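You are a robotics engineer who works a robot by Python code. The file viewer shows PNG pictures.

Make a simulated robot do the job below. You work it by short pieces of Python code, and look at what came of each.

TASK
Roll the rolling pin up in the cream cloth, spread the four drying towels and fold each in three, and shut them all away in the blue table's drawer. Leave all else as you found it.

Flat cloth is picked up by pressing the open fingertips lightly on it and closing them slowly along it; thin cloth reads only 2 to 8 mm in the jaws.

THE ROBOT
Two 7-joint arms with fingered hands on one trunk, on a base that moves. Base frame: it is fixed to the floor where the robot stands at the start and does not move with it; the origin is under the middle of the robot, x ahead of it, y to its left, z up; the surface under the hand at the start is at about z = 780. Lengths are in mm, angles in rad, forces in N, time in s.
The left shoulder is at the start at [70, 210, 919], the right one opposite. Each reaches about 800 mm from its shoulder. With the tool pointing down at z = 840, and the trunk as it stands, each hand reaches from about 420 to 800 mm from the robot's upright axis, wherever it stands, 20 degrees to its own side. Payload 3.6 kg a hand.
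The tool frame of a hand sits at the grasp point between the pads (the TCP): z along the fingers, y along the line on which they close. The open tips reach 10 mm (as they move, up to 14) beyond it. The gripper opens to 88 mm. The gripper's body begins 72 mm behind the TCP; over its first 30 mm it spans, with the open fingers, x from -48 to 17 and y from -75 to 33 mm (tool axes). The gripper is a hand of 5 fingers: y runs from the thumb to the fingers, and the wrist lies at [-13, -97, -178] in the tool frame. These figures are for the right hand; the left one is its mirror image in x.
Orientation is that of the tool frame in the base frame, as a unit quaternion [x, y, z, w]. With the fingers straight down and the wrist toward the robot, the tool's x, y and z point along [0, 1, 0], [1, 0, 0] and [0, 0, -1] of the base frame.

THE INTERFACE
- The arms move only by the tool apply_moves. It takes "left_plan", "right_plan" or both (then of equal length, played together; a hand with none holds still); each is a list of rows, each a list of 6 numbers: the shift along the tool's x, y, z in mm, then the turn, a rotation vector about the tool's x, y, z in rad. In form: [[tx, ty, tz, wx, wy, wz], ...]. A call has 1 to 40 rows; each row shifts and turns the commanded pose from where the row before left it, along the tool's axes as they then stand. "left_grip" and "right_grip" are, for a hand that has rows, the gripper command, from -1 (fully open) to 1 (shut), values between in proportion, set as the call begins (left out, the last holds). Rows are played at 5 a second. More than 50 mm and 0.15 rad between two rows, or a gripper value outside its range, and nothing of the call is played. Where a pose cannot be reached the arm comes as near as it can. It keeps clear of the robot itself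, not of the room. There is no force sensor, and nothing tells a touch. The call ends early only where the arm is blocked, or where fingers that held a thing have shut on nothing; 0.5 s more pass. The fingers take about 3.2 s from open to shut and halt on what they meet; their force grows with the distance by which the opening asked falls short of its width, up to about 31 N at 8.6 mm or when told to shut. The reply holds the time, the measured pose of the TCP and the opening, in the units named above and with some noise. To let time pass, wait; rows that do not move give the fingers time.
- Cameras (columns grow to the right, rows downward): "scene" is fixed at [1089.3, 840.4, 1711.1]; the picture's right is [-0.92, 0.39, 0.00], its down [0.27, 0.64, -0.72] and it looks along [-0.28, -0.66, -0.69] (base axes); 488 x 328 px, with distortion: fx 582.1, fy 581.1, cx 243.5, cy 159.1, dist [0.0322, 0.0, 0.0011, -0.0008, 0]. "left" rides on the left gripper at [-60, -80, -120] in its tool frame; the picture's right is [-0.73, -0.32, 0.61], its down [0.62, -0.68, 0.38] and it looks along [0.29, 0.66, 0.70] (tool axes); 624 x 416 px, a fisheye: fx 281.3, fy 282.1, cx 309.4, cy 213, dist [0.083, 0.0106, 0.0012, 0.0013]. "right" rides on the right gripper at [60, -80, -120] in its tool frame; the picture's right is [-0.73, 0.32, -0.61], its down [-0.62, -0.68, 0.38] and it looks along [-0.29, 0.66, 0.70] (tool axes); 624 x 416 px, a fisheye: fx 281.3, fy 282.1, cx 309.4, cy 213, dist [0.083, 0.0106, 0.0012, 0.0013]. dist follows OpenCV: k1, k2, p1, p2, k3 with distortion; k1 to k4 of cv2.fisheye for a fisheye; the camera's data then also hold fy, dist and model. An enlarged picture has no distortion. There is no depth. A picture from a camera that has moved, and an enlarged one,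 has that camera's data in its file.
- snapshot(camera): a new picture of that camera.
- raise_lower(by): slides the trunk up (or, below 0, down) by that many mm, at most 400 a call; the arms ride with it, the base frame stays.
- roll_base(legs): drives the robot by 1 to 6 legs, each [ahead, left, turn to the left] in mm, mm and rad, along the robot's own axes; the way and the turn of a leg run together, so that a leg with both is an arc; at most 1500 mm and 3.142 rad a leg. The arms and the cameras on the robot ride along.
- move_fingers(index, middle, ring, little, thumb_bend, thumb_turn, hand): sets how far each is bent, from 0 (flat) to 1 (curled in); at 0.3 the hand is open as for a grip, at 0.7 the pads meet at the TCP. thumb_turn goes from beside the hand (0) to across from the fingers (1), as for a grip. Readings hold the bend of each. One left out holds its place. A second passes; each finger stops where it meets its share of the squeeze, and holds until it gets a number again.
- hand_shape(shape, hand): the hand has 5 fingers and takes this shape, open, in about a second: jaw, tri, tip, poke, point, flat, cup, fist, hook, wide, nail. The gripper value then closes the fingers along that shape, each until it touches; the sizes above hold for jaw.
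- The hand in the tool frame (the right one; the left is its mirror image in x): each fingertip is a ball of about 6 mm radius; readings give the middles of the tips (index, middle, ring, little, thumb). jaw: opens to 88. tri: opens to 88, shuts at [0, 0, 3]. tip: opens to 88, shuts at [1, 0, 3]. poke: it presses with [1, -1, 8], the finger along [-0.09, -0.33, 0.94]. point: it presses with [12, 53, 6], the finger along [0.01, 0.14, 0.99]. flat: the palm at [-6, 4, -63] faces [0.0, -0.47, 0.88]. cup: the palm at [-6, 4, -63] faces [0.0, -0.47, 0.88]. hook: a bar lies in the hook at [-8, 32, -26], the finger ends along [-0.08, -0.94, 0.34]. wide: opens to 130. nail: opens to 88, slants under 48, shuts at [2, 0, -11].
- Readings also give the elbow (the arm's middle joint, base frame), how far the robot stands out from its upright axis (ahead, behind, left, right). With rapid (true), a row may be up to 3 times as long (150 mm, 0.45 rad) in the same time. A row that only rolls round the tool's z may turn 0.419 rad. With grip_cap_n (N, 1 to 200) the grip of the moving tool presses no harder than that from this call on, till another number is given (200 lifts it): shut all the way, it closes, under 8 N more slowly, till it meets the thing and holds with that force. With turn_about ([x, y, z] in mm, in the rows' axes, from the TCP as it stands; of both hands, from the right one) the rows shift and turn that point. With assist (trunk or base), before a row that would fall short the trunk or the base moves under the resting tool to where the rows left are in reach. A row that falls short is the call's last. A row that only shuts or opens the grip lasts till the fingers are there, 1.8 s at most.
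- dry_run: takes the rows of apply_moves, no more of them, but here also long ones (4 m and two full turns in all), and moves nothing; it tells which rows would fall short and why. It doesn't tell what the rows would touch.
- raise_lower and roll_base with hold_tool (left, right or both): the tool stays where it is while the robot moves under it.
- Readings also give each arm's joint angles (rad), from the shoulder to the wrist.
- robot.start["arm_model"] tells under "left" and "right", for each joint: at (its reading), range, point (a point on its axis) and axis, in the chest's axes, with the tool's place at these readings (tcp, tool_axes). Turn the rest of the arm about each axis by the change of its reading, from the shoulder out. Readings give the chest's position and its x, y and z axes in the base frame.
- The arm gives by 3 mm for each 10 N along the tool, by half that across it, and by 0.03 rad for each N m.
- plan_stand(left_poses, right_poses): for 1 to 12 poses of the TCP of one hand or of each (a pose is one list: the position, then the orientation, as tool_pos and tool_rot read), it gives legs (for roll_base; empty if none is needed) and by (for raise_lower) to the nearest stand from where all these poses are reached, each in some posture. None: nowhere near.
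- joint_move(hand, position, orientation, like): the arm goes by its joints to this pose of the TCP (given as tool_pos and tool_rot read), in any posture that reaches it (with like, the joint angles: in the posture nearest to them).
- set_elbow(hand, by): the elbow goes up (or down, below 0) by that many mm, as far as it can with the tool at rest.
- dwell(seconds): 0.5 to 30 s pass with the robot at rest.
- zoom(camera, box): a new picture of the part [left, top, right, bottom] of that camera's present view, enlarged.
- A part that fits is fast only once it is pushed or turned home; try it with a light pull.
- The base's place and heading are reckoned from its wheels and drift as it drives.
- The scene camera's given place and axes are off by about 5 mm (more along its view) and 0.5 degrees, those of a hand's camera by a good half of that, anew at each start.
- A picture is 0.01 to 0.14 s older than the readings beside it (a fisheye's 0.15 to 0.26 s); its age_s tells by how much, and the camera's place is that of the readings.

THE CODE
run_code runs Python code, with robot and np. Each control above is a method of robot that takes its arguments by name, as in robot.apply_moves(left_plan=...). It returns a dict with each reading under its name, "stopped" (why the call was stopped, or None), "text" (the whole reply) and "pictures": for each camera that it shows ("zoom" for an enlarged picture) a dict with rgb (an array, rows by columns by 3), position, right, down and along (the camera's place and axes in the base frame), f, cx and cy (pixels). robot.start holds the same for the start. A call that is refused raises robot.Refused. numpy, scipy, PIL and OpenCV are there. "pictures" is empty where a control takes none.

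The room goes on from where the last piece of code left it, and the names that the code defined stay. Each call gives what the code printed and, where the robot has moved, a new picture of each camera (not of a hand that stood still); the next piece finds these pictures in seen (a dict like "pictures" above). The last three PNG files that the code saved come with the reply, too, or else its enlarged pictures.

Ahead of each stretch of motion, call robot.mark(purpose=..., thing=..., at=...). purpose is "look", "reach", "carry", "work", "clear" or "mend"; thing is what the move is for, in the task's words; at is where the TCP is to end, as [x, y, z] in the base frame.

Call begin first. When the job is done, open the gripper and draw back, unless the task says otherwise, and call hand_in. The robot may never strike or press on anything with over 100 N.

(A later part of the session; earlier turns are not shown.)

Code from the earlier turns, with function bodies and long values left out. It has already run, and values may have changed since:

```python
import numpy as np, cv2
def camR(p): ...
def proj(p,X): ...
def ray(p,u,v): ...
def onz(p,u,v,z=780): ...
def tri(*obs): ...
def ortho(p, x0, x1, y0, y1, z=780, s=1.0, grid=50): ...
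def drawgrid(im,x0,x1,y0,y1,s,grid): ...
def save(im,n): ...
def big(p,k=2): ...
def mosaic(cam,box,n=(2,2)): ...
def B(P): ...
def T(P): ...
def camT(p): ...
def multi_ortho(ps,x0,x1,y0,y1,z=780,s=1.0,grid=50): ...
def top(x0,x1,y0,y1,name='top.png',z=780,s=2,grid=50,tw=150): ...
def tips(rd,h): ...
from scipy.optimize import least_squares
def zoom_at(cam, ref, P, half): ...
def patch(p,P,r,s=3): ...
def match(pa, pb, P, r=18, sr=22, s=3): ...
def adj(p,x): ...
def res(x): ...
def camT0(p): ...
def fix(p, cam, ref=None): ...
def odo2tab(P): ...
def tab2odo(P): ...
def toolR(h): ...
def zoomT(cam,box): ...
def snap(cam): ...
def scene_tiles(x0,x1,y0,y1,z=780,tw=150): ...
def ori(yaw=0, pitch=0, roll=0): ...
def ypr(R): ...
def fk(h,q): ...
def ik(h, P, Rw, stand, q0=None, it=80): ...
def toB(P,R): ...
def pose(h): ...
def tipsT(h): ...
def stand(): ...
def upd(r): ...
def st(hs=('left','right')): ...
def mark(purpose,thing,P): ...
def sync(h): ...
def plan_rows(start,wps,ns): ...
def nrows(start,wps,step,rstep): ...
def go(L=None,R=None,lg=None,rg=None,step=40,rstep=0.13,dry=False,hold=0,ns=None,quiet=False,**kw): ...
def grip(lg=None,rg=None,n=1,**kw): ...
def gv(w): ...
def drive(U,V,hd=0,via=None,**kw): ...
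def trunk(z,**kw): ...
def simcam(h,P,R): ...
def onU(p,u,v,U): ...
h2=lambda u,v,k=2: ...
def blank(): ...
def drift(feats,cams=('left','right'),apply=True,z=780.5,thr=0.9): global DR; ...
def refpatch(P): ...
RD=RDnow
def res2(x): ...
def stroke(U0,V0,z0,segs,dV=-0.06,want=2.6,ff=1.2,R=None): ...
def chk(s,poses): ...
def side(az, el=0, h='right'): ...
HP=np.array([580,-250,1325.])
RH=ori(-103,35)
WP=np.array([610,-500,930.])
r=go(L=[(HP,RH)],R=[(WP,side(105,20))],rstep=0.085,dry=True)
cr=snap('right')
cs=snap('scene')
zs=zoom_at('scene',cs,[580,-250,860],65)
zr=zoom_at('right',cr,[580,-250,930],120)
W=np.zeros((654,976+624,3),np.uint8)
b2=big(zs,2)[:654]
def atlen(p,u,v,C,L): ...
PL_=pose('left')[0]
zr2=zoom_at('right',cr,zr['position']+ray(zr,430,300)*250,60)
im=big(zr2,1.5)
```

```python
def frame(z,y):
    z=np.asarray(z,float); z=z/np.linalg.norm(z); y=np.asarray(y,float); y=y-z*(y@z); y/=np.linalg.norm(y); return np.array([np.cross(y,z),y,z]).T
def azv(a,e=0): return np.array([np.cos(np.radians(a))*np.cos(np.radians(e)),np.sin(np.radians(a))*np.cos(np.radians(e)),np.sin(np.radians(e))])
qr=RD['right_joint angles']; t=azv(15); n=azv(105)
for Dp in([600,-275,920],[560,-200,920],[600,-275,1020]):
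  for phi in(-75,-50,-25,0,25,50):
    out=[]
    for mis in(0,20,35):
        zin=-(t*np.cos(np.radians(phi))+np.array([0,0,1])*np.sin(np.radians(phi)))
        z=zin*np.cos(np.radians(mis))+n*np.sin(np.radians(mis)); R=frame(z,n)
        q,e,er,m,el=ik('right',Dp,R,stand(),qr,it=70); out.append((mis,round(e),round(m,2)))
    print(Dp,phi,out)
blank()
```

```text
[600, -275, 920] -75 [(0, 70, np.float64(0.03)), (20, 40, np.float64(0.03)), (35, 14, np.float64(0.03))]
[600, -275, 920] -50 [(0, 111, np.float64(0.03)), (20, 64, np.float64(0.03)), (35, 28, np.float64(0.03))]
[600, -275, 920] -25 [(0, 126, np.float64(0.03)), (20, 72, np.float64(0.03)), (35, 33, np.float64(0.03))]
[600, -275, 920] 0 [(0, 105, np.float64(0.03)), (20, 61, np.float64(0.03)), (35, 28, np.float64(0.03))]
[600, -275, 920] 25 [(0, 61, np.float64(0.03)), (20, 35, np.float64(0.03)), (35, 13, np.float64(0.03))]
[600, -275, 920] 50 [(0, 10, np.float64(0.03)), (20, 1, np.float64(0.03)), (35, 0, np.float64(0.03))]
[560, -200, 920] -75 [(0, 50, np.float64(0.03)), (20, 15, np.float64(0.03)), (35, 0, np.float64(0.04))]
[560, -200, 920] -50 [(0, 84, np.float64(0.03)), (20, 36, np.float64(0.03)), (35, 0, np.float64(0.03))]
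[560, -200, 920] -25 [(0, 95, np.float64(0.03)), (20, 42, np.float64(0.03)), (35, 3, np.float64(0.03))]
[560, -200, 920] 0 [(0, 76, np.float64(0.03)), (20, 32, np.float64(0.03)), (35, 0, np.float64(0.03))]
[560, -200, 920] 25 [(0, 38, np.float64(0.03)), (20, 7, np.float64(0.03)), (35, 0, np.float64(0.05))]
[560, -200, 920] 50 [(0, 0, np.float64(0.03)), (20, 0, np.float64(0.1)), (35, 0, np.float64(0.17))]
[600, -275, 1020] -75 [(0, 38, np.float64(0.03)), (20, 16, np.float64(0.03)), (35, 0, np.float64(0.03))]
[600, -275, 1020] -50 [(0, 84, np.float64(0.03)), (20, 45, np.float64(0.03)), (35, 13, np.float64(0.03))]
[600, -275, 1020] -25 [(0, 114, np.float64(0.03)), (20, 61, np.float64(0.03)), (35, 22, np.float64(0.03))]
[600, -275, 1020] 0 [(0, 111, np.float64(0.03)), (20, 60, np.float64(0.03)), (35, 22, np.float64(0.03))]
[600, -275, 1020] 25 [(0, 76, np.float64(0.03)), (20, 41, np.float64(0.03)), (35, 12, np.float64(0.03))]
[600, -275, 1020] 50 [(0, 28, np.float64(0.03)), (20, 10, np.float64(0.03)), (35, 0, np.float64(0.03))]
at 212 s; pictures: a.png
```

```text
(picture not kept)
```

```python
HP=np.array([545,-200,1325.]); Rs=side(138,10); Dg=np.array([577,-225,904.])
WP=Dg+[-25,-5,18]-Rs[:,2]*135
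print(chk(stand(),[('left',HP,RH),('right',WP,Rs),('right',WP+Rs[:,2]*135,Rs)]))
r=go(L=[(HP,RH)],R=[(WP,Rs)],step=25,rstep=0.1,dry=True)
if 'every row is in reach' in r['text']:
    mark('reach','pink drying towel',WP+Rs[:,2]*135); go(L=[(HP,RH)],R=[(WP,Rs)],step=25,rstep=0.1)
```

```text
[(0.0, 0.17), (0.0, 0.03), (0.0, 0.28)]
8 rows: every row is in reach
left fingertips at the last pose, as now bent (base frame): [[415.0, -385.0, 1321.0], [417.0, -407.0, 1324.0], [435.0, -405.0, 1324.0], [448.0, -409.0, 1333.0], [421.0, -399.0, 1327.0]]
right fingertips at the last pose, as now bent (base frame): [[509.0, -520.0, 951.0], [509.0, -521.0, 936.0], [513.0, -526.0, 924.0], [518.0, -544.0, 913.0], [419.0, -563.0, 946.0]]
left [ 545.3 -199.9 1324.6] [-103.3   35.     0.1] err [ 0.3  0.1 -0.4] gap 0.0
right [ 650.6 -318.8  945.9] [47.6  0.2 80.1] err [-0.2  0.2  0.5] gap 88.1
at 216 s; pictures: scene, right, left
```

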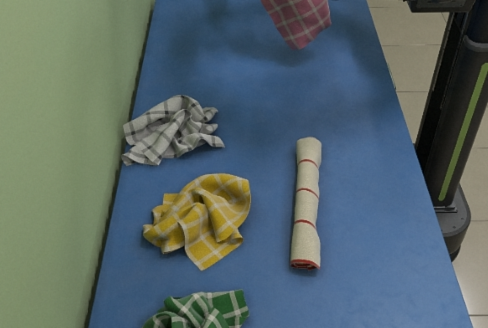

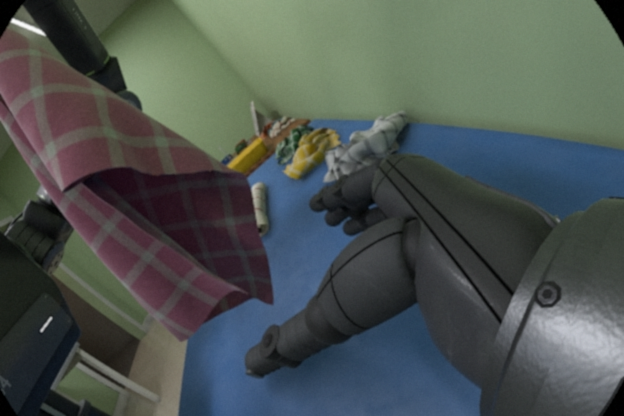

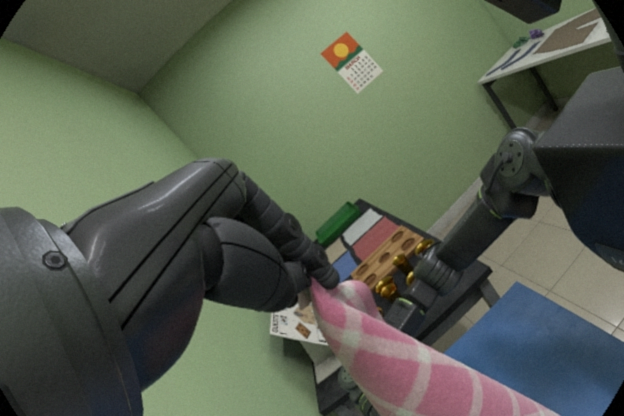

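```python
cr=snap('right'); cs=snap('scene')
zs=zoom_at('scene',cs,[550,-200,870],50); zq=zoom_at('right',cr,Dg+[-20,0,10],110)
W=np.zeros((654,976+624,3),np.uint8); b2=big(zs,2)[:654]; W[:b2.shape[0],:976]=b2; W[:624,976:]=zq['rgb']; save(W,'d.png'); print(proj(zq,Dg),proj(zs,Dg)*2)
```

```text
[421.379 238.159] [391.95  118.729]
at 218 s; pictures: d.png
```

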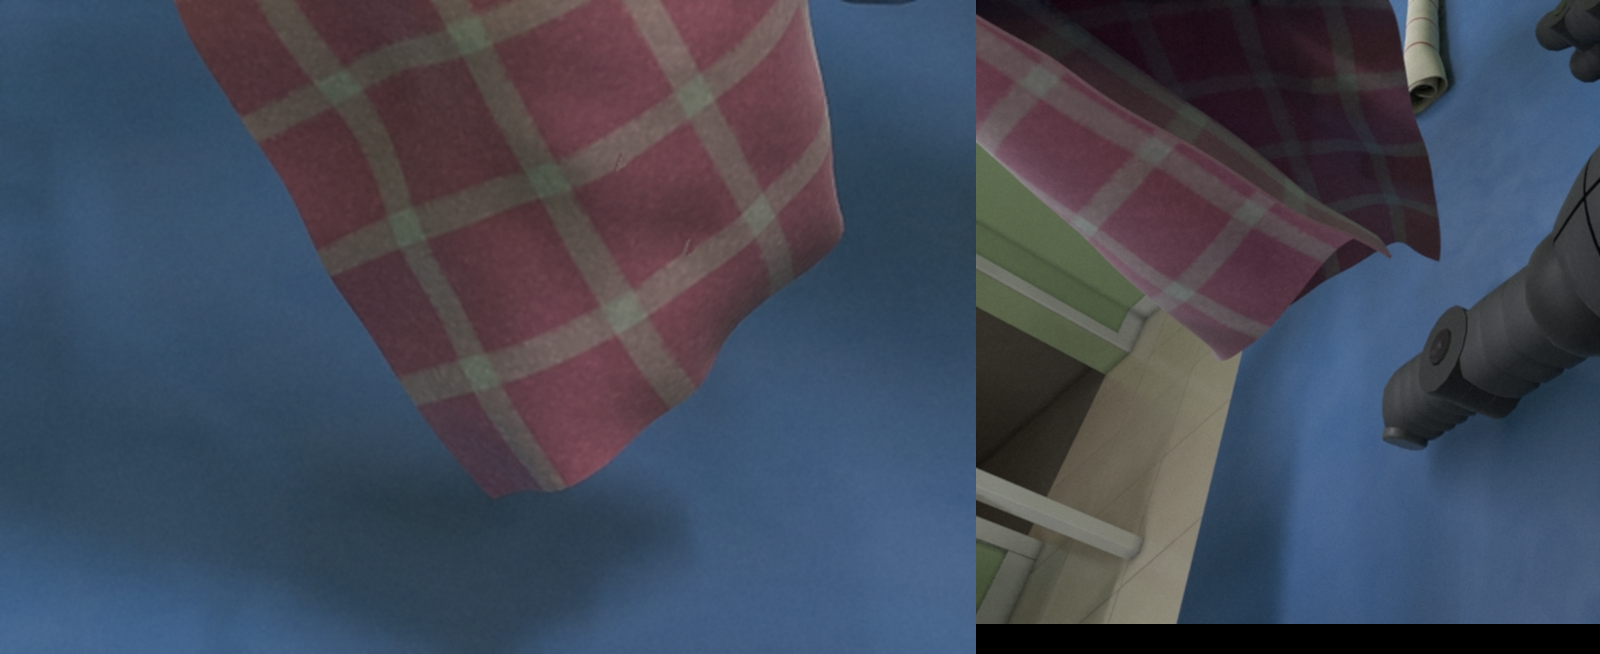

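```python
old=dict(zr2); old['position']=zr2['position']+(pose('left')[0]-PL_)
k=1.5
for name,a,b in[('tip',(722,305),(1390,257)),('x1',(474,227),(1290,190)),('x2',(303,369),(1253,214)),('x3',(127,575),(1182,292)),('e2',(490,468),(1322,255)),('x2up',(62,197),(1157,152)),('fold',(113,913),(1225,359))]:
    print(name,tri((old,*h2(*a,k)),(zq,b[0]-976,b[1])))
z3=zoom_at('right',cr,Dg+[-5,0,15],50); save(z3['rgb'],'b.png')
```

```text
tip (array([ 581.7, -251.7,  916.1]), [1.3, 1.3])
x1 (array([ 566.6, -227.2,  950.9]), [0.2, 0.2])
x2 (array([ 533.6, -198.1,  944.7]), [0.5, 0.5])
x3 (array([ 493.5, -207.2,  941.5]), [0.4, 0.4])
e2 (array([ 539.6, -202.6,  909.9]), [0.3, 0.3])
x2up (array([ 531.8, -199.2,  990.8]), [0.8, 0.8])
fold (array([ 445.2, -168.7,  887.1]), [0.9, 0.9])
at 221 s; pictures: b.png
```

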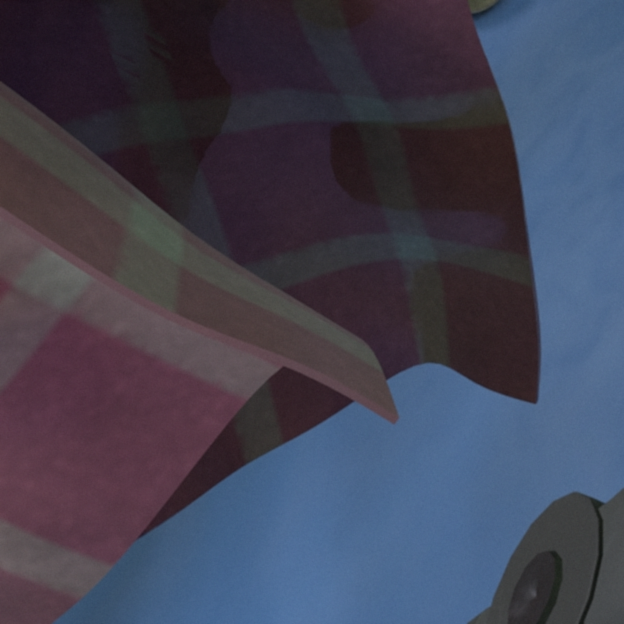

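```python
Rs=side(128,10); G=np.array([567,-229,933.]); zq1=z3
go(R=[(G-Rs[:,2]*45,Rs)],step=25)
cr=snap('right'); z4=zoom_at('right',cr,[578,-247,920],70); save(z4['rgb'],'b.png'); print(proj(z4,[581.7,-251.7,916.1]))
```

```text
right [ 594.3 -263.6  941.7] [37.9  0.3 80.3] err [0.  0.3 0.9] gap 88.1
[365.602 299.681]
at 223 s; pictures: scene, right, b.png
```

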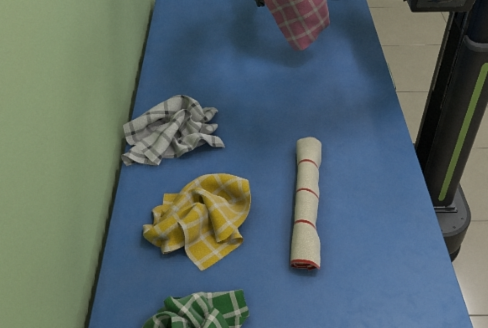

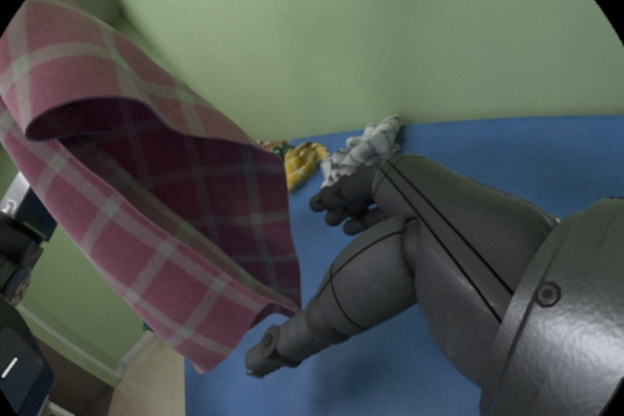

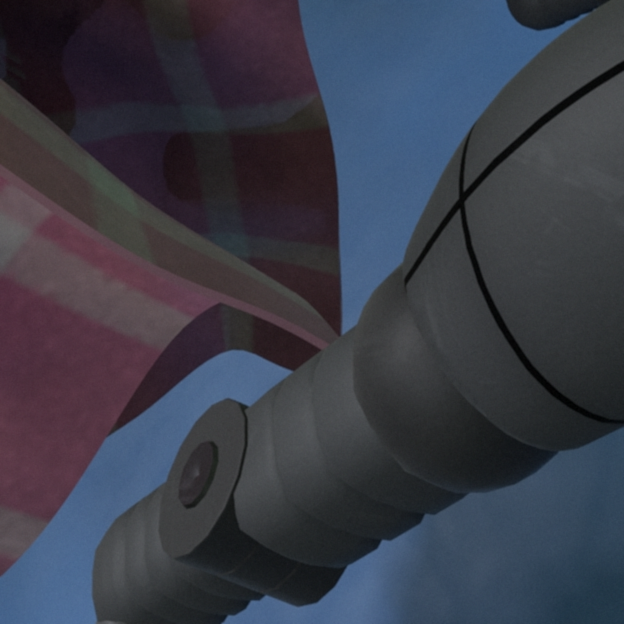

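```python
for n,a,b in[('x1',(155,232),(133,203)),('bottom at stripe',(366,346),(305,300)),('cross at edge',(147,300),(135,255)),('x2',(58,275),(8,228))]:
    print(n,tri((zq1,*a),(z4,*b)))
print(zq1['position'],z4['position']); 
for t in(230,250,270,290): P=zq1['position']+ray(zq1,396,421)*t; print(t,P.round(),proj(z4,P).round())
blank()
```

```text
x1 (array([ 569.5, -242.1,  951.8]), [1.6, 1.6])
bottom at stripe (array([ 574.1, -238.7,  915.4]), [0.4, 0.4])
cross at edge (array([ 565.6, -249.9,  948.7]), [0.7, 0.7])
x2 (array([ 553.1, -235. ,  956.9]), [1.2, 1.2])
[ 676.894 -446.019 1024.234] [ 598.739 -393.578 1019.851]
230 [ 582. -266.  918.] [395. 341.]
250 [ 574. -250.  909.] [354. 360.]
270 [ 565. -234.  900.] [320. 375.]
290 [ 557. -218.  890.] [292. 388.]
at 223 s; pictures: a.png
```

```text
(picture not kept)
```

```python
G=np.array([569,-233,931.])
go(R=[(G,Rs)],step=15)
grip(rg=1,n=1,grip_cap_n=200); grip(rg=1,n=8); print(RD['right_fingertips'])
cr=snap('right'); save(zoom_at('right',cr,G,90)['rgb'],'b.png')
```

```text
right [ 569.2 -232.6  931.6] [37.9  0.3 80.2] err [0.2 0.4 0.6] gap 88.1
gaps 0.0 0.0
gaps 0.0 0.0
[[5.4, 0.6, 3.0], [-9.8, -1.3, 3.3], [-22.3, -0.6, -0.1], [-35.5, 0.2, -9.8], [0.2, -4.8, 2.8]]
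at 231 s; pictures: scene, right, b.png
```

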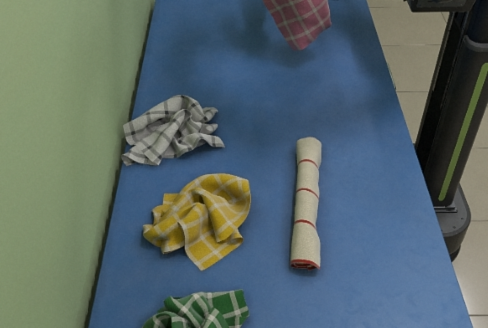

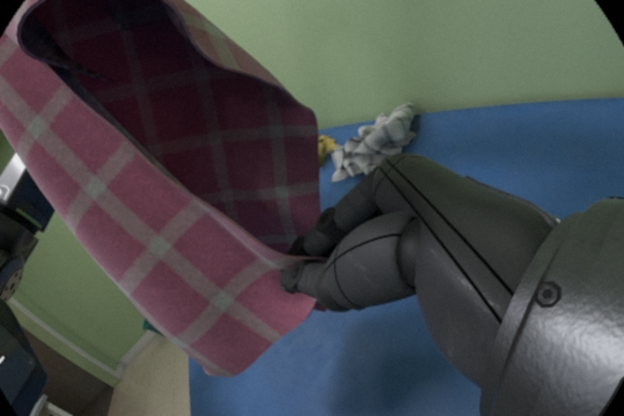

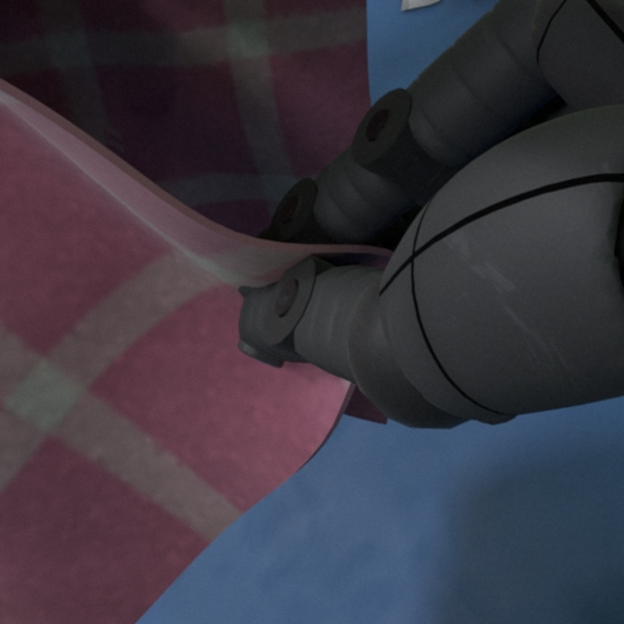

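```python
wl=[([560,-160,1290],ori(-85,38)),([585,-108,1130],ori(-55,40))]
wr=[([600,-380,1090],side(85,25)),([585,-496,1130],ori(15,42))]
print(ypr(side(85,25)))
r=go(L=wl,R=wr,step=28,rstep=0.11,dry=True)
if 'every row is in reach' in r['text']:
    mark('work','pink drying towel',wr[-1][0]); go(L=wl,R=wr,step=28,rstep=0.11); print(RD['left_fingertips'],RD['right_fingertips'])
```

```text
[-5. -0. 65.]
20 rows: right hand would fall short: row 20 (row 20: joint 4 at its end (1 is at the shoulder); short by 4.0 mm and 0.052 rad; the last pose is in reach with the trunk moved by -50.0 mm; with assist the robot looks for a place from which the rows are in reach)
left fingertips at the last pose, as now bent (base frame): [[484.0, -319.0, 1125.0], [502.0, -335.0, 1129.0], [512.0, -319.0, 1128.0], [523.0, -311.0, 1137.0], [498.0, -326.0, 1133.0]]
right fingertips at the last pose, as now bent (base frame): [[337.0, -675.0, 1129.0], [334.0, -689.0, 1127.0], [329.0, -702.0, 1130.0], [321.0, -714.0, 1138.0], [332.0, -679.0, 1125.0]]
at 232 s; pictures: scene
```

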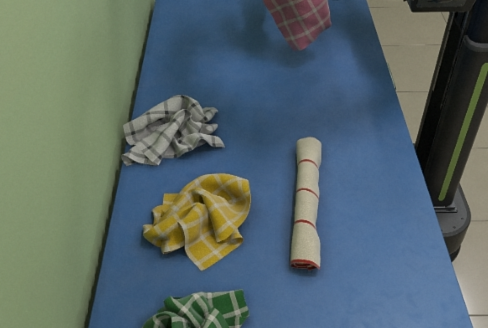

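```python
wl=[([570,-160,1290],ori(-85,38)),([615,-108,1125],ori(-55,30))]
wr=[([610,-380,1090],side(85,25)),([615,-496,1125],ori(25,30))]
r=go(L=wl,R=wr,step=28,rstep=0.11,dry=True)
if 'every row is in reach' in r['text']:
    mark('work','pink drying towel',wr[-1][0]); go(L=wl,R=wr,step=28,rstep=0.11); print(RD['left_fingertips'],RD['right_fingertips'])
```

```text
19 rows: every row is in reach
left fingertips at the last pose, as now bent (base frame): [[512.0, -330.0, 1122.0], [529.0, -347.0, 1123.0], [539.0, -331.0, 1124.0], [552.0, -325.0, 1134.0], [526.0, -338.0, 1128.0]]
right fingertips at the last pose, as now bent (base frame): [[363.0, -686.0, 1124.0], [362.0, -701.0, 1122.0], [360.0, -714.0, 1125.0], [356.0, -727.0, 1135.0], [358.0, -691.0, 1121.0]]
left [ 616.  -108.3 1125. ] [-55.1  30.3   0.3] err [ 1.  -0.3 -0. ] gap 0.0
right [ 614.6 -495.7 1125.5] [24.9 29.9  0.1] err [-0.4  0.3  0.5] gap 0.0
[[-5.0, -5.0, 1.0], [10.0, 4.6, 4.7], [23.2, 1.3, 0.2], [35.4, 3.3, -10.3], [1.3, 13.6, -6.5]] [[5.8, 1.7, 2.8], [-9.8, -1.3, 3.3], [-22.3, -0.6, -0.1], [-35.5, 0.2, -9.8], [0.8, -4.7, 2.1]]
at 238 s; pictures: scene, right, left
```

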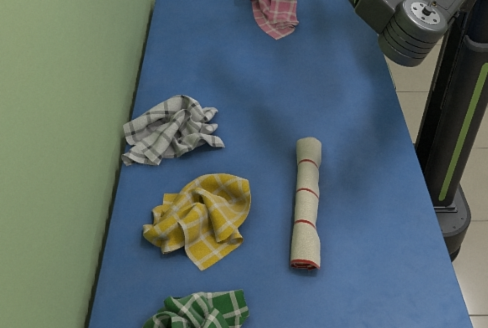

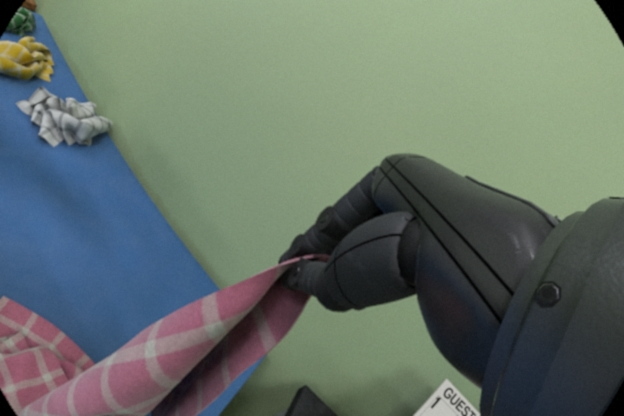

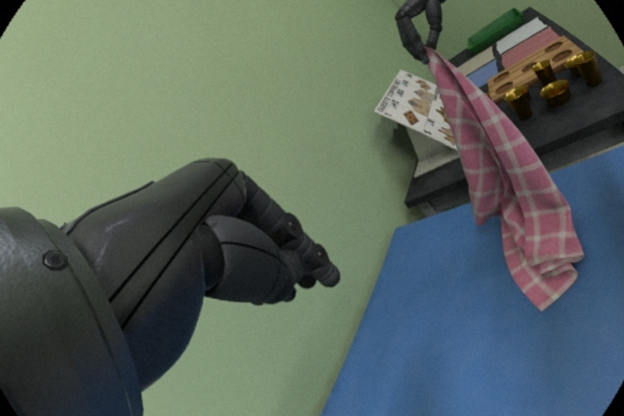

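```python
cl=snap('left'); cs=snap('scene'); cr=snap('right')
zl=zoomT('left',[420,130,620,330]); zs=zoomT('scene',[230,0,320,60])
W=np.zeros((936,976+936,3),np.uint8); b2=big(zs,2)[:654]; W[:b2.shape[0],:976]=b2; W[:,976:]=big(zl,1.5); save(W,'d.png')
```

```text
at 241 s; pictures: d.png
```

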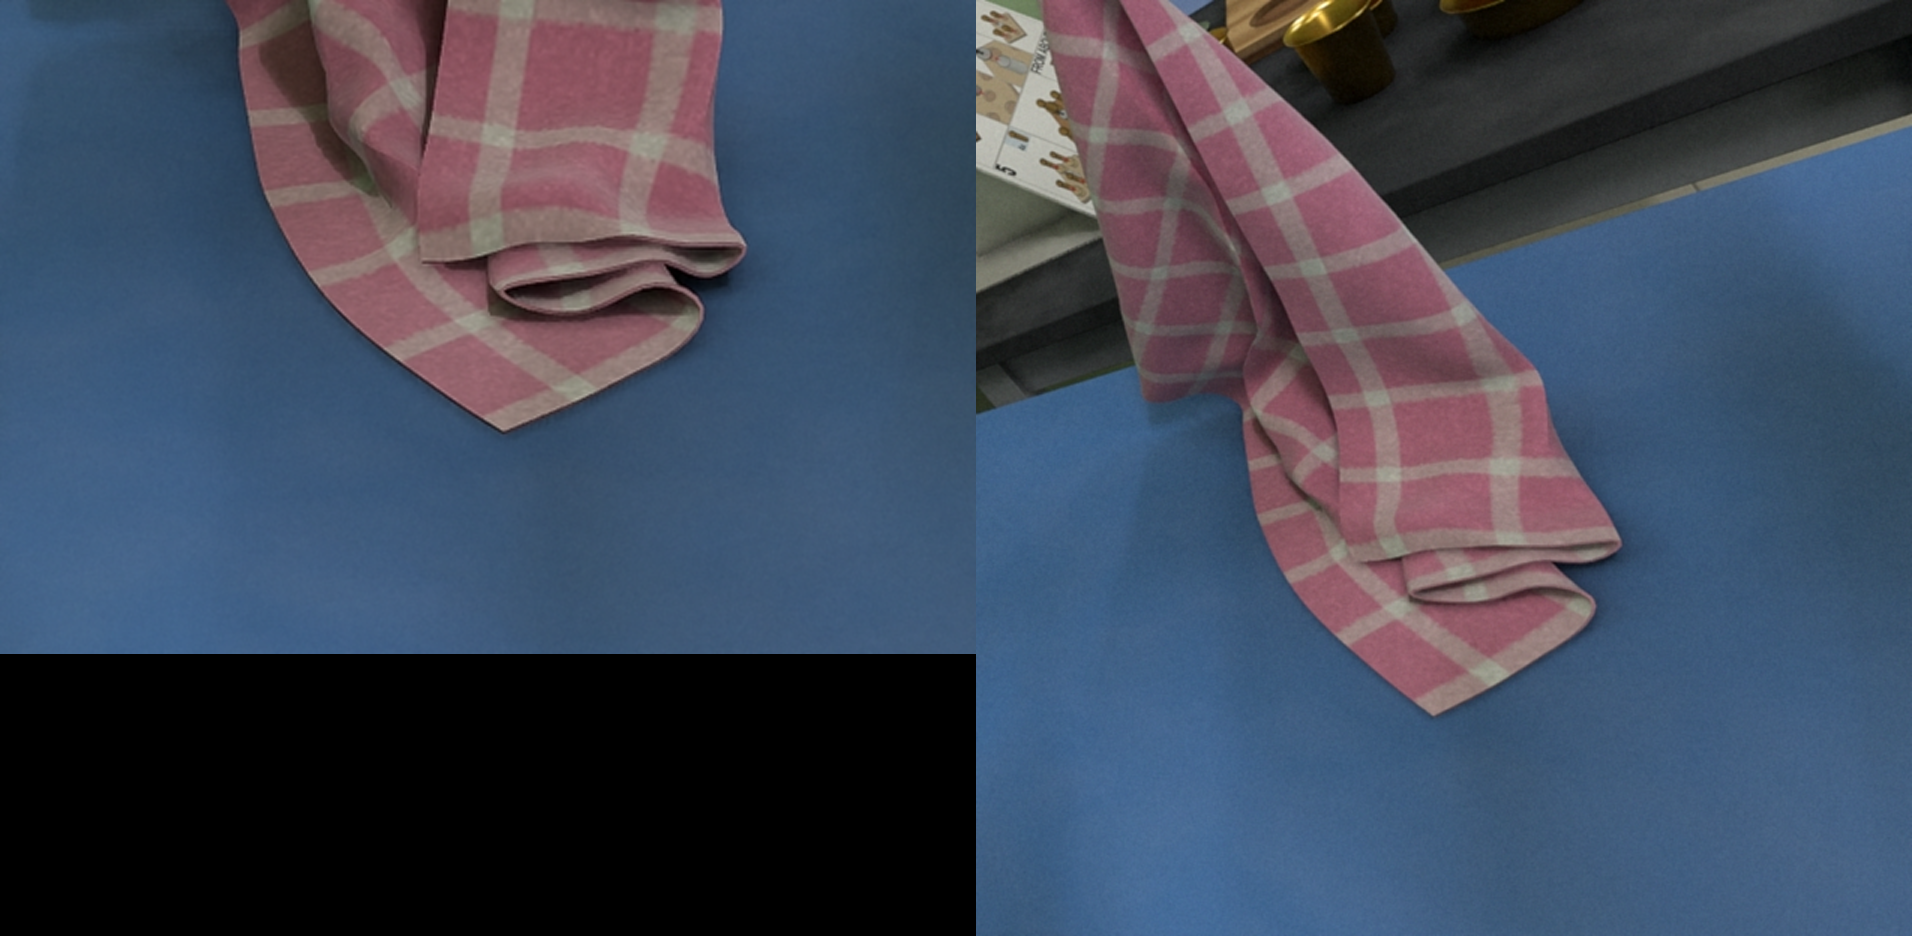

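```python
def t2(a,b): return tri((zs,*h2(*a)),(zl,*h2(b[0]-976,b[1],1.5)))
for n,a,b in[('A',(421,261),(1357,560)),('A stripe',(485,232),(1390,545)),('x1',(497,137),(1386,474)),('edge1',(430,128),(1339,477)),('x2',(645,146),(1504,467)),('B',(504,432),(1434,715)),('loop',(494,290),(1409,598)),('fold',(744,246),(1620,544)),('x3',(520,12),(1378,397))]: print(n,t2(a,b))
blank()
```

```text
A (array([ 611.6, -359.9,  786.7]), [2.2, 2.2])
A stripe (array([ 594.7, -358.3,  797.1]), [1.6, 1.6])
x1 (array([ 590. , -398.8,  803.5]), [1.5, 1.5])
edge1 (array([ 608.7, -400.6,  805.3]), [1.6, 1.6])
x2 (array([ 548.5, -389.9,  805.5]), [1.9, 1.9])
B (array([ 592.6, -275.3,  785.3]), [1.7, 1.7])
loop (array([ 592.4, -328.1,  796.3]), [2.8, 2.8])
fold (array([ 523.8, -343.2,  801.6]), [1.9, 1.9])
x3 (array([ 582.9, -436.4,  821.9]), [1.0, 1.0])
at 241 s; pictures: a.png
```

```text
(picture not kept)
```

```python
HP=np.array([560,-230,1325.]); RH=ori(92,35); WP=np.array([610,20,940.]); Rw_=side(-105,20,'left')
wr=[([590,-400,1300],ori(35,35)),(HP,RH)]; wl=[([610,-20,1040],ori(-40,25,-25)),(WP,Rw_)]
print(ypr(Rw_),chk(stand(),[('right',HP,RH),('left',WP,Rw_)]))
r=go(L=wl,R=wr,step=30,rstep=0.09,dry=True)
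```

```text
[-15.  -0. -70.] [(0.0, 0.2), (0.0, 0.42)]
19 rows: every row is in reach
left fingertips at the last pose, as now bent (base frame): [[563.0, -223.0, 947.0], [567.0, -219.0, 929.0], [571.0, -214.0, 918.0], [581.0, -204.0, 909.0], [570.0, -221.0, 940.0]]
right fingertips at the last pose, as now bent (base frame): [[413.0, -420.0, 1325.0], [427.0, -428.0, 1322.0], [439.0, -435.0, 1325.0], [449.0, -444.0, 1334.0], [416.0, -427.0, 1322.0]]
at 241 s; pictures: scene
```

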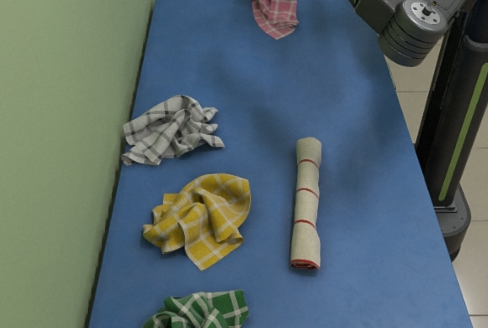

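```python
mark('mend','pink drying towel',WP)
go(L=wl,R=wr,lg=-1,step=30,rstep=0.09,grip_cap_n=15); print(RD['right_fingertips'])
```

```text
left [611.8  19.  939.4] [-15.1   0.4 -70. ] err [ 1.8 -1.  -0.6] gap 81.0
right [ 560.7 -229.7 1325.8] [91.8 34.9  0.1] err [0.7 0.3 0.8] gap 0.0
[[7.8, 1.4, 2.9], [-7.9, 0.2, 4.3], [-22.3, -2.2, 0.3], [-35.5, 0.2, -9.8], [2.0, -4.5, 1.9]]
at 246 s; pictures: scene, right, left
```

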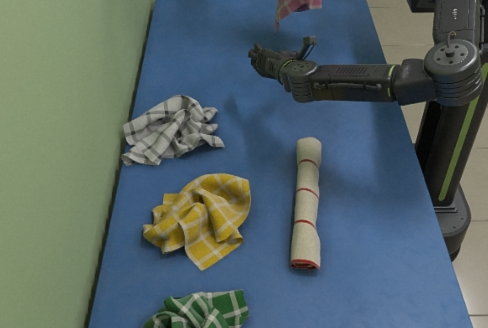

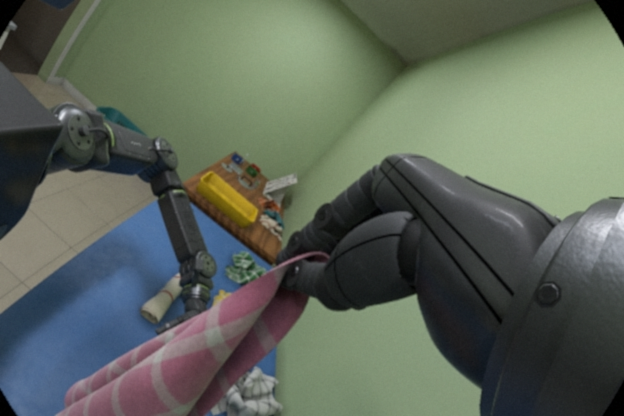

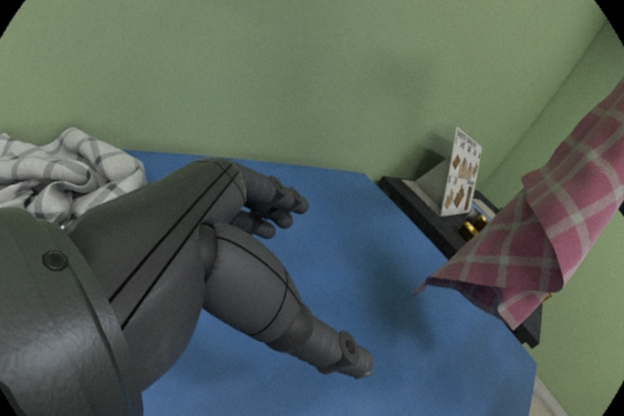

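```python
def view2(cam,P,half=110,sh=55):
    global zs,zq,cs,ch
    ch=snap(cam); cs=snap('scene')
    zs=zoom_at('scene',cs,P,sh); zq=zoom_at(cam,ch,P,half)
    W=np.zeros((654,976+624,3),np.uint8); b2=big(zs,2)[:654]; W[:b2.shape[0],:976]=b2; W[:624,976:]=zq['rgb']; save(W,'d.png')
def t2(a,b): return tri((zs,*h2(*a)),(zq,b[0]-976,b[1]))
view2('left',[560,-230,930])
```

```text
at 248 s; pictures: d.png
```

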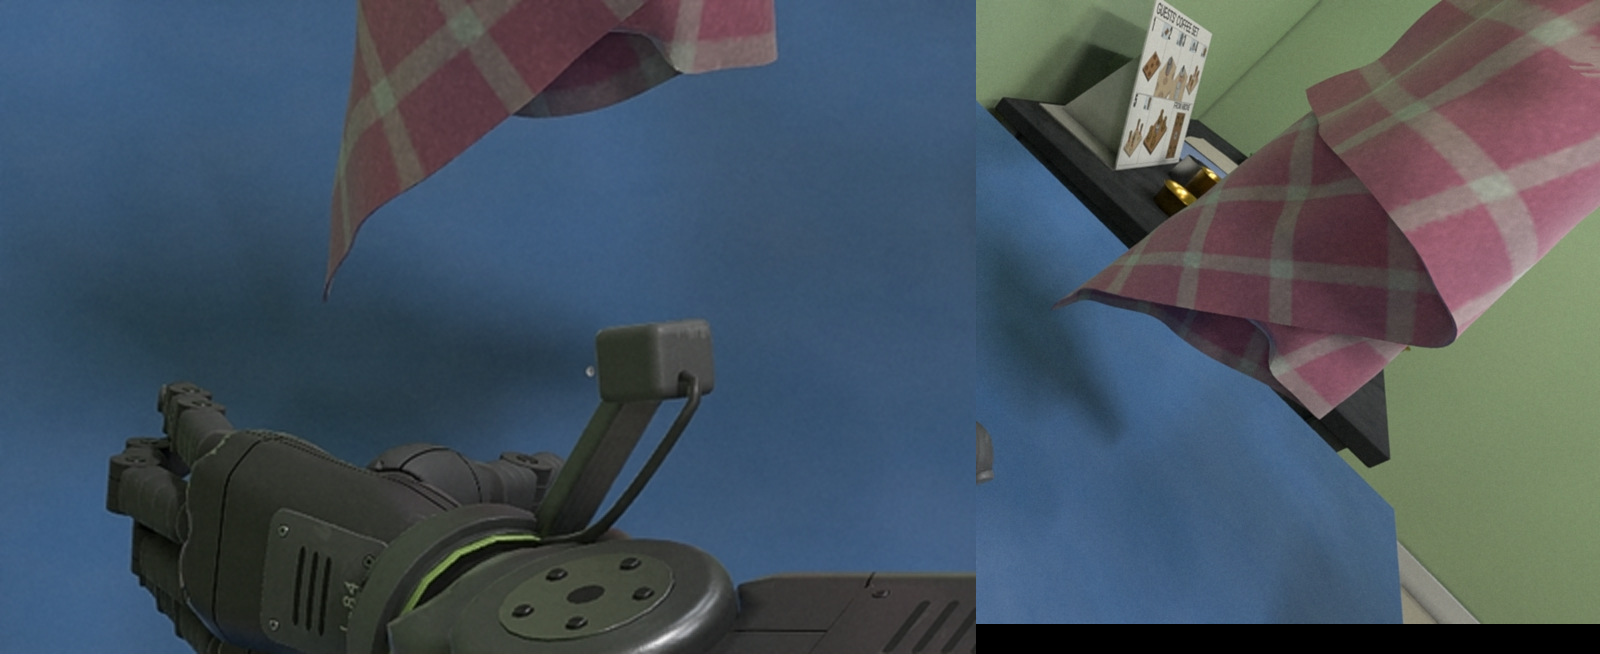

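```python
print('A',t2((777,62),(1322,418)),'A in',t2((680,72),(1272,370)),'B',t2((326,300),(1055,306)))
HP=np.array([660,-230,1335.]); RH=ori(30,35); WP=np.array([640,10,945.]); Rw_=side(-95,15,'left')
r=go(L=[(WP,Rw_)],R=[(HP,RH)],step=25,rstep=0.085,dry=True)
if 'every row is in reach' in r['text']:
    go(L=[(WP,Rw_)],R=[(HP,RH)],step=25,rstep=0.085); print(RD['right_fingertips'])
```

```text
A (array([ 470.7, -238.5,  912.2]), [1.8, 1.8]) A in (array([ 501.6, -229.8,  914.5]), [1.5, 1.5]) B (array([ 605.5, -285.2,  802.5]), [1.2, 1.2])
13 rows: every row is in reach
left fingertips at the last pose, as now bent (base frame): [[630.0, -266.0, 950.0], [632.0, -264.0, 936.0], [634.0, -259.0, 923.0], [642.0, -241.0, 914.0], [544.0, -216.0, 944.0]]
right fingertips at the last pose, as now bent (base frame): [[512.0, -458.0, 1335.0], [512.0, -474.0, 1333.0], [510.0, -489.0, 1335.0], [507.0, -503.0, 1344.0], [507.0, -464.0, 1332.0]]
left [641.5   9.8 944.5] [ -5.2   0.5 -75. ] err [ 1.5 -0.2 -0.5] gap 81.0
right [ 660.2 -229.4 1336.6] [29.8 34.9  0.1] err [0.2 0.6 1.6] gap 0.0
[[8.1, 1.7, 4.5], [-7.9, 0.2, 4.3], [-22.3, -2.2, 0.3], [-35.5, 0.2, -9.8], [2.0, -4.5, 1.9]]
at 254 s; pictures: scene, right, left
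```

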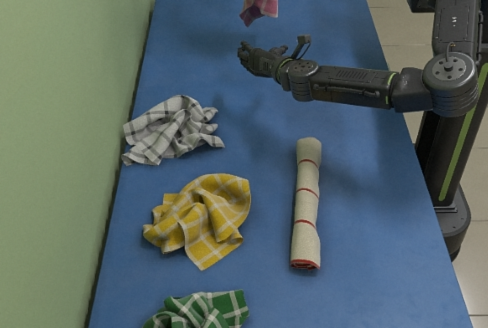

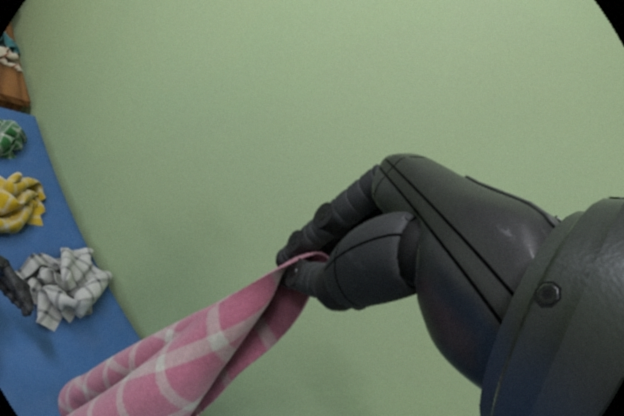

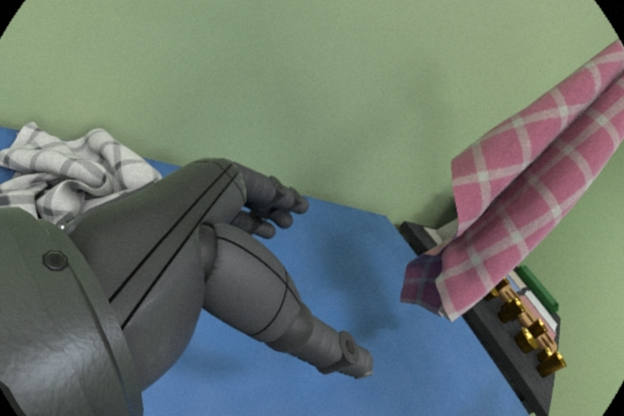

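```python
view2('left',[660,-220,930])
```

```text
at 256 s; pictures: d.png
```

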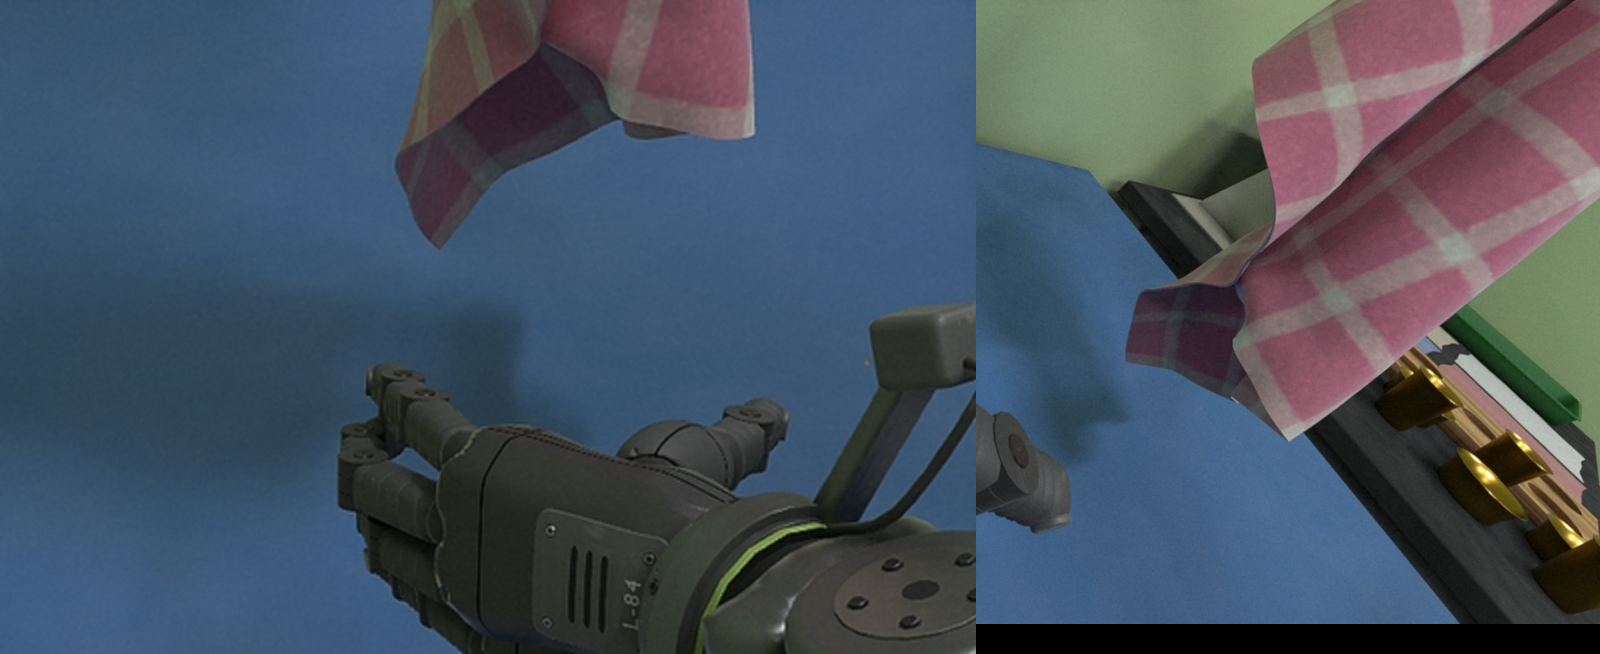

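```python
HP=np.array([545,-200,1330.]); RH=ori(106,35); WP=np.array([700,-20,1075.]); Rw_=side(-128,10,'left')
print(chk(stand(),[('right',HP,RH),('left',WP,Rw_),('left',[590,-190,1060],side(-140,10,'left'))]))
r=go(L=[(WP,Rw_)],R=[(HP,RH)],step=25,rstep=0.085,dry=True)
if 'every row is in reach' in r['text']:
    mark('mend','pink drying towel',WP); go(L=[(WP,Rw_)],R=[(HP,RH)],step=25,rstep=0.085); print(RD['right_fingertips'])
```

```text
[(0.0, 0.1), (0.0, 0.03), (0.0, 0.29)]
16 rows: every row is in reach
left fingertips at the last pose, as now bent (base frame): [[651.0, -335.0, 1081.0], [653.0, -335.0, 1066.0], [657.0, -333.0, 1053.0], [672.0, -322.0, 1043.0], [605.0, -246.0, 1075.0]]
right fingertips at the last pose, as now bent (base frame): [[409.0, -387.0, 1329.0], [424.0, -391.0, 1328.0], [439.0, -397.0, 1330.0], [451.0, -403.0, 1339.0], [414.0, -394.0, 1327.0]]
left [ 700.7  -20.7 1075.7] [-38.    0.2 -79.8] err [ 0.7 -0.7  0.7] gap 81.0
right [ 545.8 -199.4 1330.9] [105.6  34.8  -0.1] err [0.8 0.6 0.9] gap 0.0
[[4.8, 3.4, 3.9], [-7.9, 0.2, 4.3], [-22.3, -2.2, 0.3], [-35.5, 0.2, -9.8], [0.7, -2.9, 1.8]]
at 262 s; pictures: scene, right, left
```

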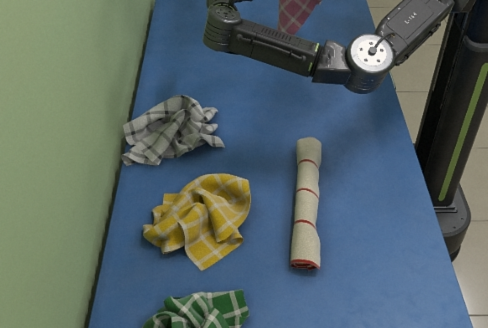

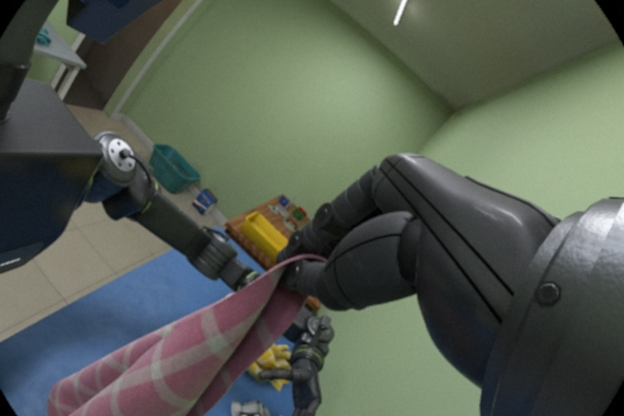

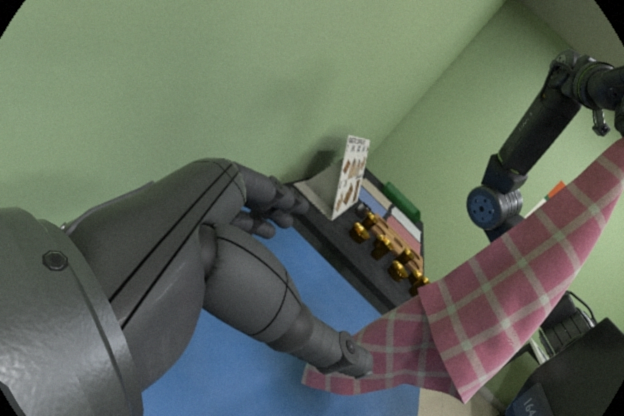

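```python
cl=snap('left'); cr=snap('right')
za=zoom_at('left',cl,[560,-200,1030],120); zb=zoom_at('right',cr,[560,-200,1030],90)
save(np.hstack([za['rgb'],zb['rgb']]),'d.png')
```

```text
at 263 s; pictures: d.png
```

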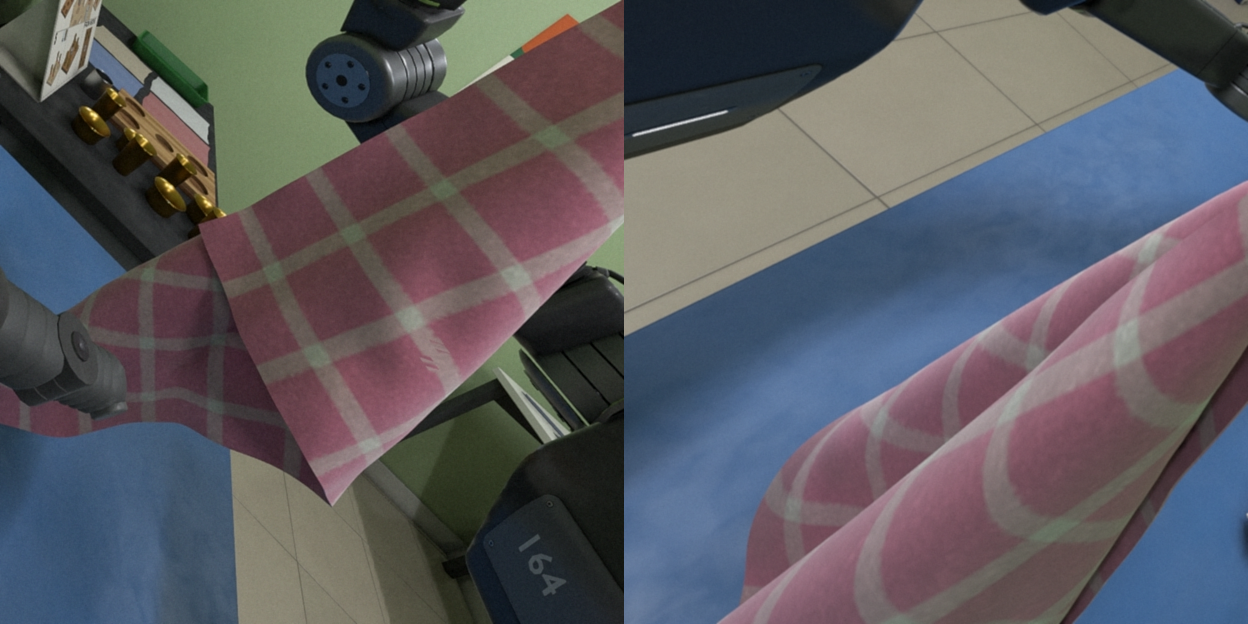

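```python
def sheet(p,obs,apex=None,am=None,t0=280):
    # obs: list of (material u,v, px,py); depths from near-isometry
    M=np.array([o[:2] for o in obs],float); Rr=np.array([ray(p,o[2],o[3]) for o in obs]); o0=p['position']
    def f(t):
        X=o0+Rr*t[:,None]; r=[]
        for i in range(len(M)):
            for j in range(i):
                d=np.linalg.norm(M[i]-M[j])
                if d<70: r.append((np.linalg.norm(X[i]-X[j])-d*0.995)/1.0)
            if apex is not None: r.append((np.linalg.norm(X[i]-apex)-np.linalg.norm(M[i]-am))/5)
        return np.array(r)
    out=[]
    rng=np.random.default_rng(0)
    for k in range(12):
        s=least_squares(f,t0+rng.normal(0,25,len(M))); out.append((s.cost,o0+Rr*s.x[:,None]))
    out.sort(key=lambda a:a[0]); return out
obs=[(0,0,199,224),(0,26,243,209),(0,72,308,174),(0,118,388,131),(0,164,480,82),(38,0,226,290),(38,26,272,272),(38,72,352,233),(38,118,443,188),(38,164,548,135),(84,0,264,378),(84,26,315,354),(84,72,409,318),(84,118,520,275),(130,26,372,447),(130,0,316,474)]
o=sheet(za,obs,pose('right')[0],np.array([22,280]))
for c,X in o[:1]+o[3:4]: print(round(c,1)); print(np.c_[np.array(obs)[:,:2],X].round(0))
print([round(a[0],1) for a in o]); blank()
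```

```text
117.9
[[   0.    0.  611. -179. 1052.]
 [   0.   26.  603. -179. 1076.]
 [   0.   72.  587. -207. 1109.]
 [   0.  118.  578. -212. 1154.]
 [   0.  164.  571. -214. 1199.]
 [  38.    0.  576. -171. 1037.]
 [  38.   26.  567. -179. 1061.]
 [  38.   72.  556. -188. 1105.]
 [  38.  118.  552. -185. 1151.]
 [  38.  164.  547. -184. 1196.]
 [  84.    0.  548. -136. 1032.]
 [  84.   26.  543. -140. 1058.]
 [  84.   72.  530. -150. 1100.]
 [  84.  118.  523. -150. 1145.]
 [ 130.   26.  530.  -97. 1063.]
 [ 130.    0.  532.  -93. 1039.]]
137.4
[[   0.    0.  604. -200. 1044.]
 [   0.   26.  592. -208. 1068.]
 [   0.   72.  589. -201. 1110.]
 [   0.  118.  579. -209. 1154.]
 [   0.  164.  571. -213. 1199.]
 [  38.    0.  572. -179. 1034.]
 [  38.   26.  565. -183. 1060.]
 [  38.   72.  562. -176. 1107.]
 [  38.  118.  553. -182. 1151.]
 [  38.  164.  547. -184. 1196.]
 [  84.    0.  543. -143. 1029.]
 [  84.   26.  538. -147. 1056.]
 [  84.   72.  524. -158. 1098.]
 [  84.  118.  512. -166. 1145.]
 [ 130.   26.  523. -105. 1060.]
 [ 130.    0.  526. -100. 1035.]]
[np.float64(117.9), np.float64(117.9), np.float64(134.9), np.float64(137.4), np.float64(141.5), np.float64(141.5), np.float64(144.2), np.float64(148.0), np.float64(148.0), np.float64(155.4), np.float64(155.4), np.float64(160.8)]
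at 263 s; pictures: a.png
```

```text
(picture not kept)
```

```python
ql=RD['left_joint angles']
for el in(10,30,45):
    out=[]
    for az in(-140,-150,-160,-170):
        R=side(az,el,'left'); G=np.array([590,-178,1068.])
        a=ik('left',G,R,stand(),ql,it=70); b=ik('left',G-R[:,2]*55,R,stand(),ql,it=70)
        out.append((az,round(a[1]),round(float(a[3]),2),round(b[1]),round(float(b[3]),2)))
    print(el,out)
blank()
```

```text
10 [(-140, 0, 0.27, 0, 0.16), (-150, 0, 0.14, 0, 0.03), (-160, 0, 0.03, 16, 0.03), (-170, 19, 0.03, 41, 0.03)]
30 [(-140, 0, 0.32, 0, 0.22), (-150, 0, 0.2, 0, 0.09), (-160, 0, 0.08, 1, 0.03), (-170, 2, 0.03, 24, 0.03)]
45 [(-140, 0, 0.37, 0, 0.28), (-150, 0, 0.27, 0, 0.17), (-160, 0, 0.16, 0, 0.05), (-170, 0, 0.05, 5, 0.03)]
at 263 s; pictures: a.png
```

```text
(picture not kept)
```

```python
Rs=side(-142,35,'left'); G=np.array([590,-178,1068.]); P=G-Rs[:,2]*85
r=go(L=[(P,Rs)],step=25,rstep=0.1,dry=True)
if 'every row is in reach' in r['text']:
    mark('mend','pink drying towel',G); go(L=[(P,Rs)],lg=gv(70),step=25,rstep=0.1)
    cl=snap('left'); zc=zoom_at('left',cl,[580,-170,1065],100); save(zc['rgb'],'b.png'); print(proj(zc,o[0][1][[0,5,6,7,11]]).round())
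```

```text
6 rows: every row is in reach
left fingertips at the last pose, as now bent (base frame): [[541.0, -423.0, 1121.0], [548.0, -421.0, 1108.0], [558.0, -419.0, 1098.0], [578.0, -412.0, 1097.0], [520.0, -325.0, 1116.0]]
left [ 645.7 -136.1 1116.5] [-51.8   0.3 -54.8] err [ 0.8 -1.  -0.3] gap 68.1
[[155. 216.]
 [235. 303.]
 [298. 258.]
 [409. 167.]
 [376. 422.]]
at 267 s; pictures: scene, left, b.png
```

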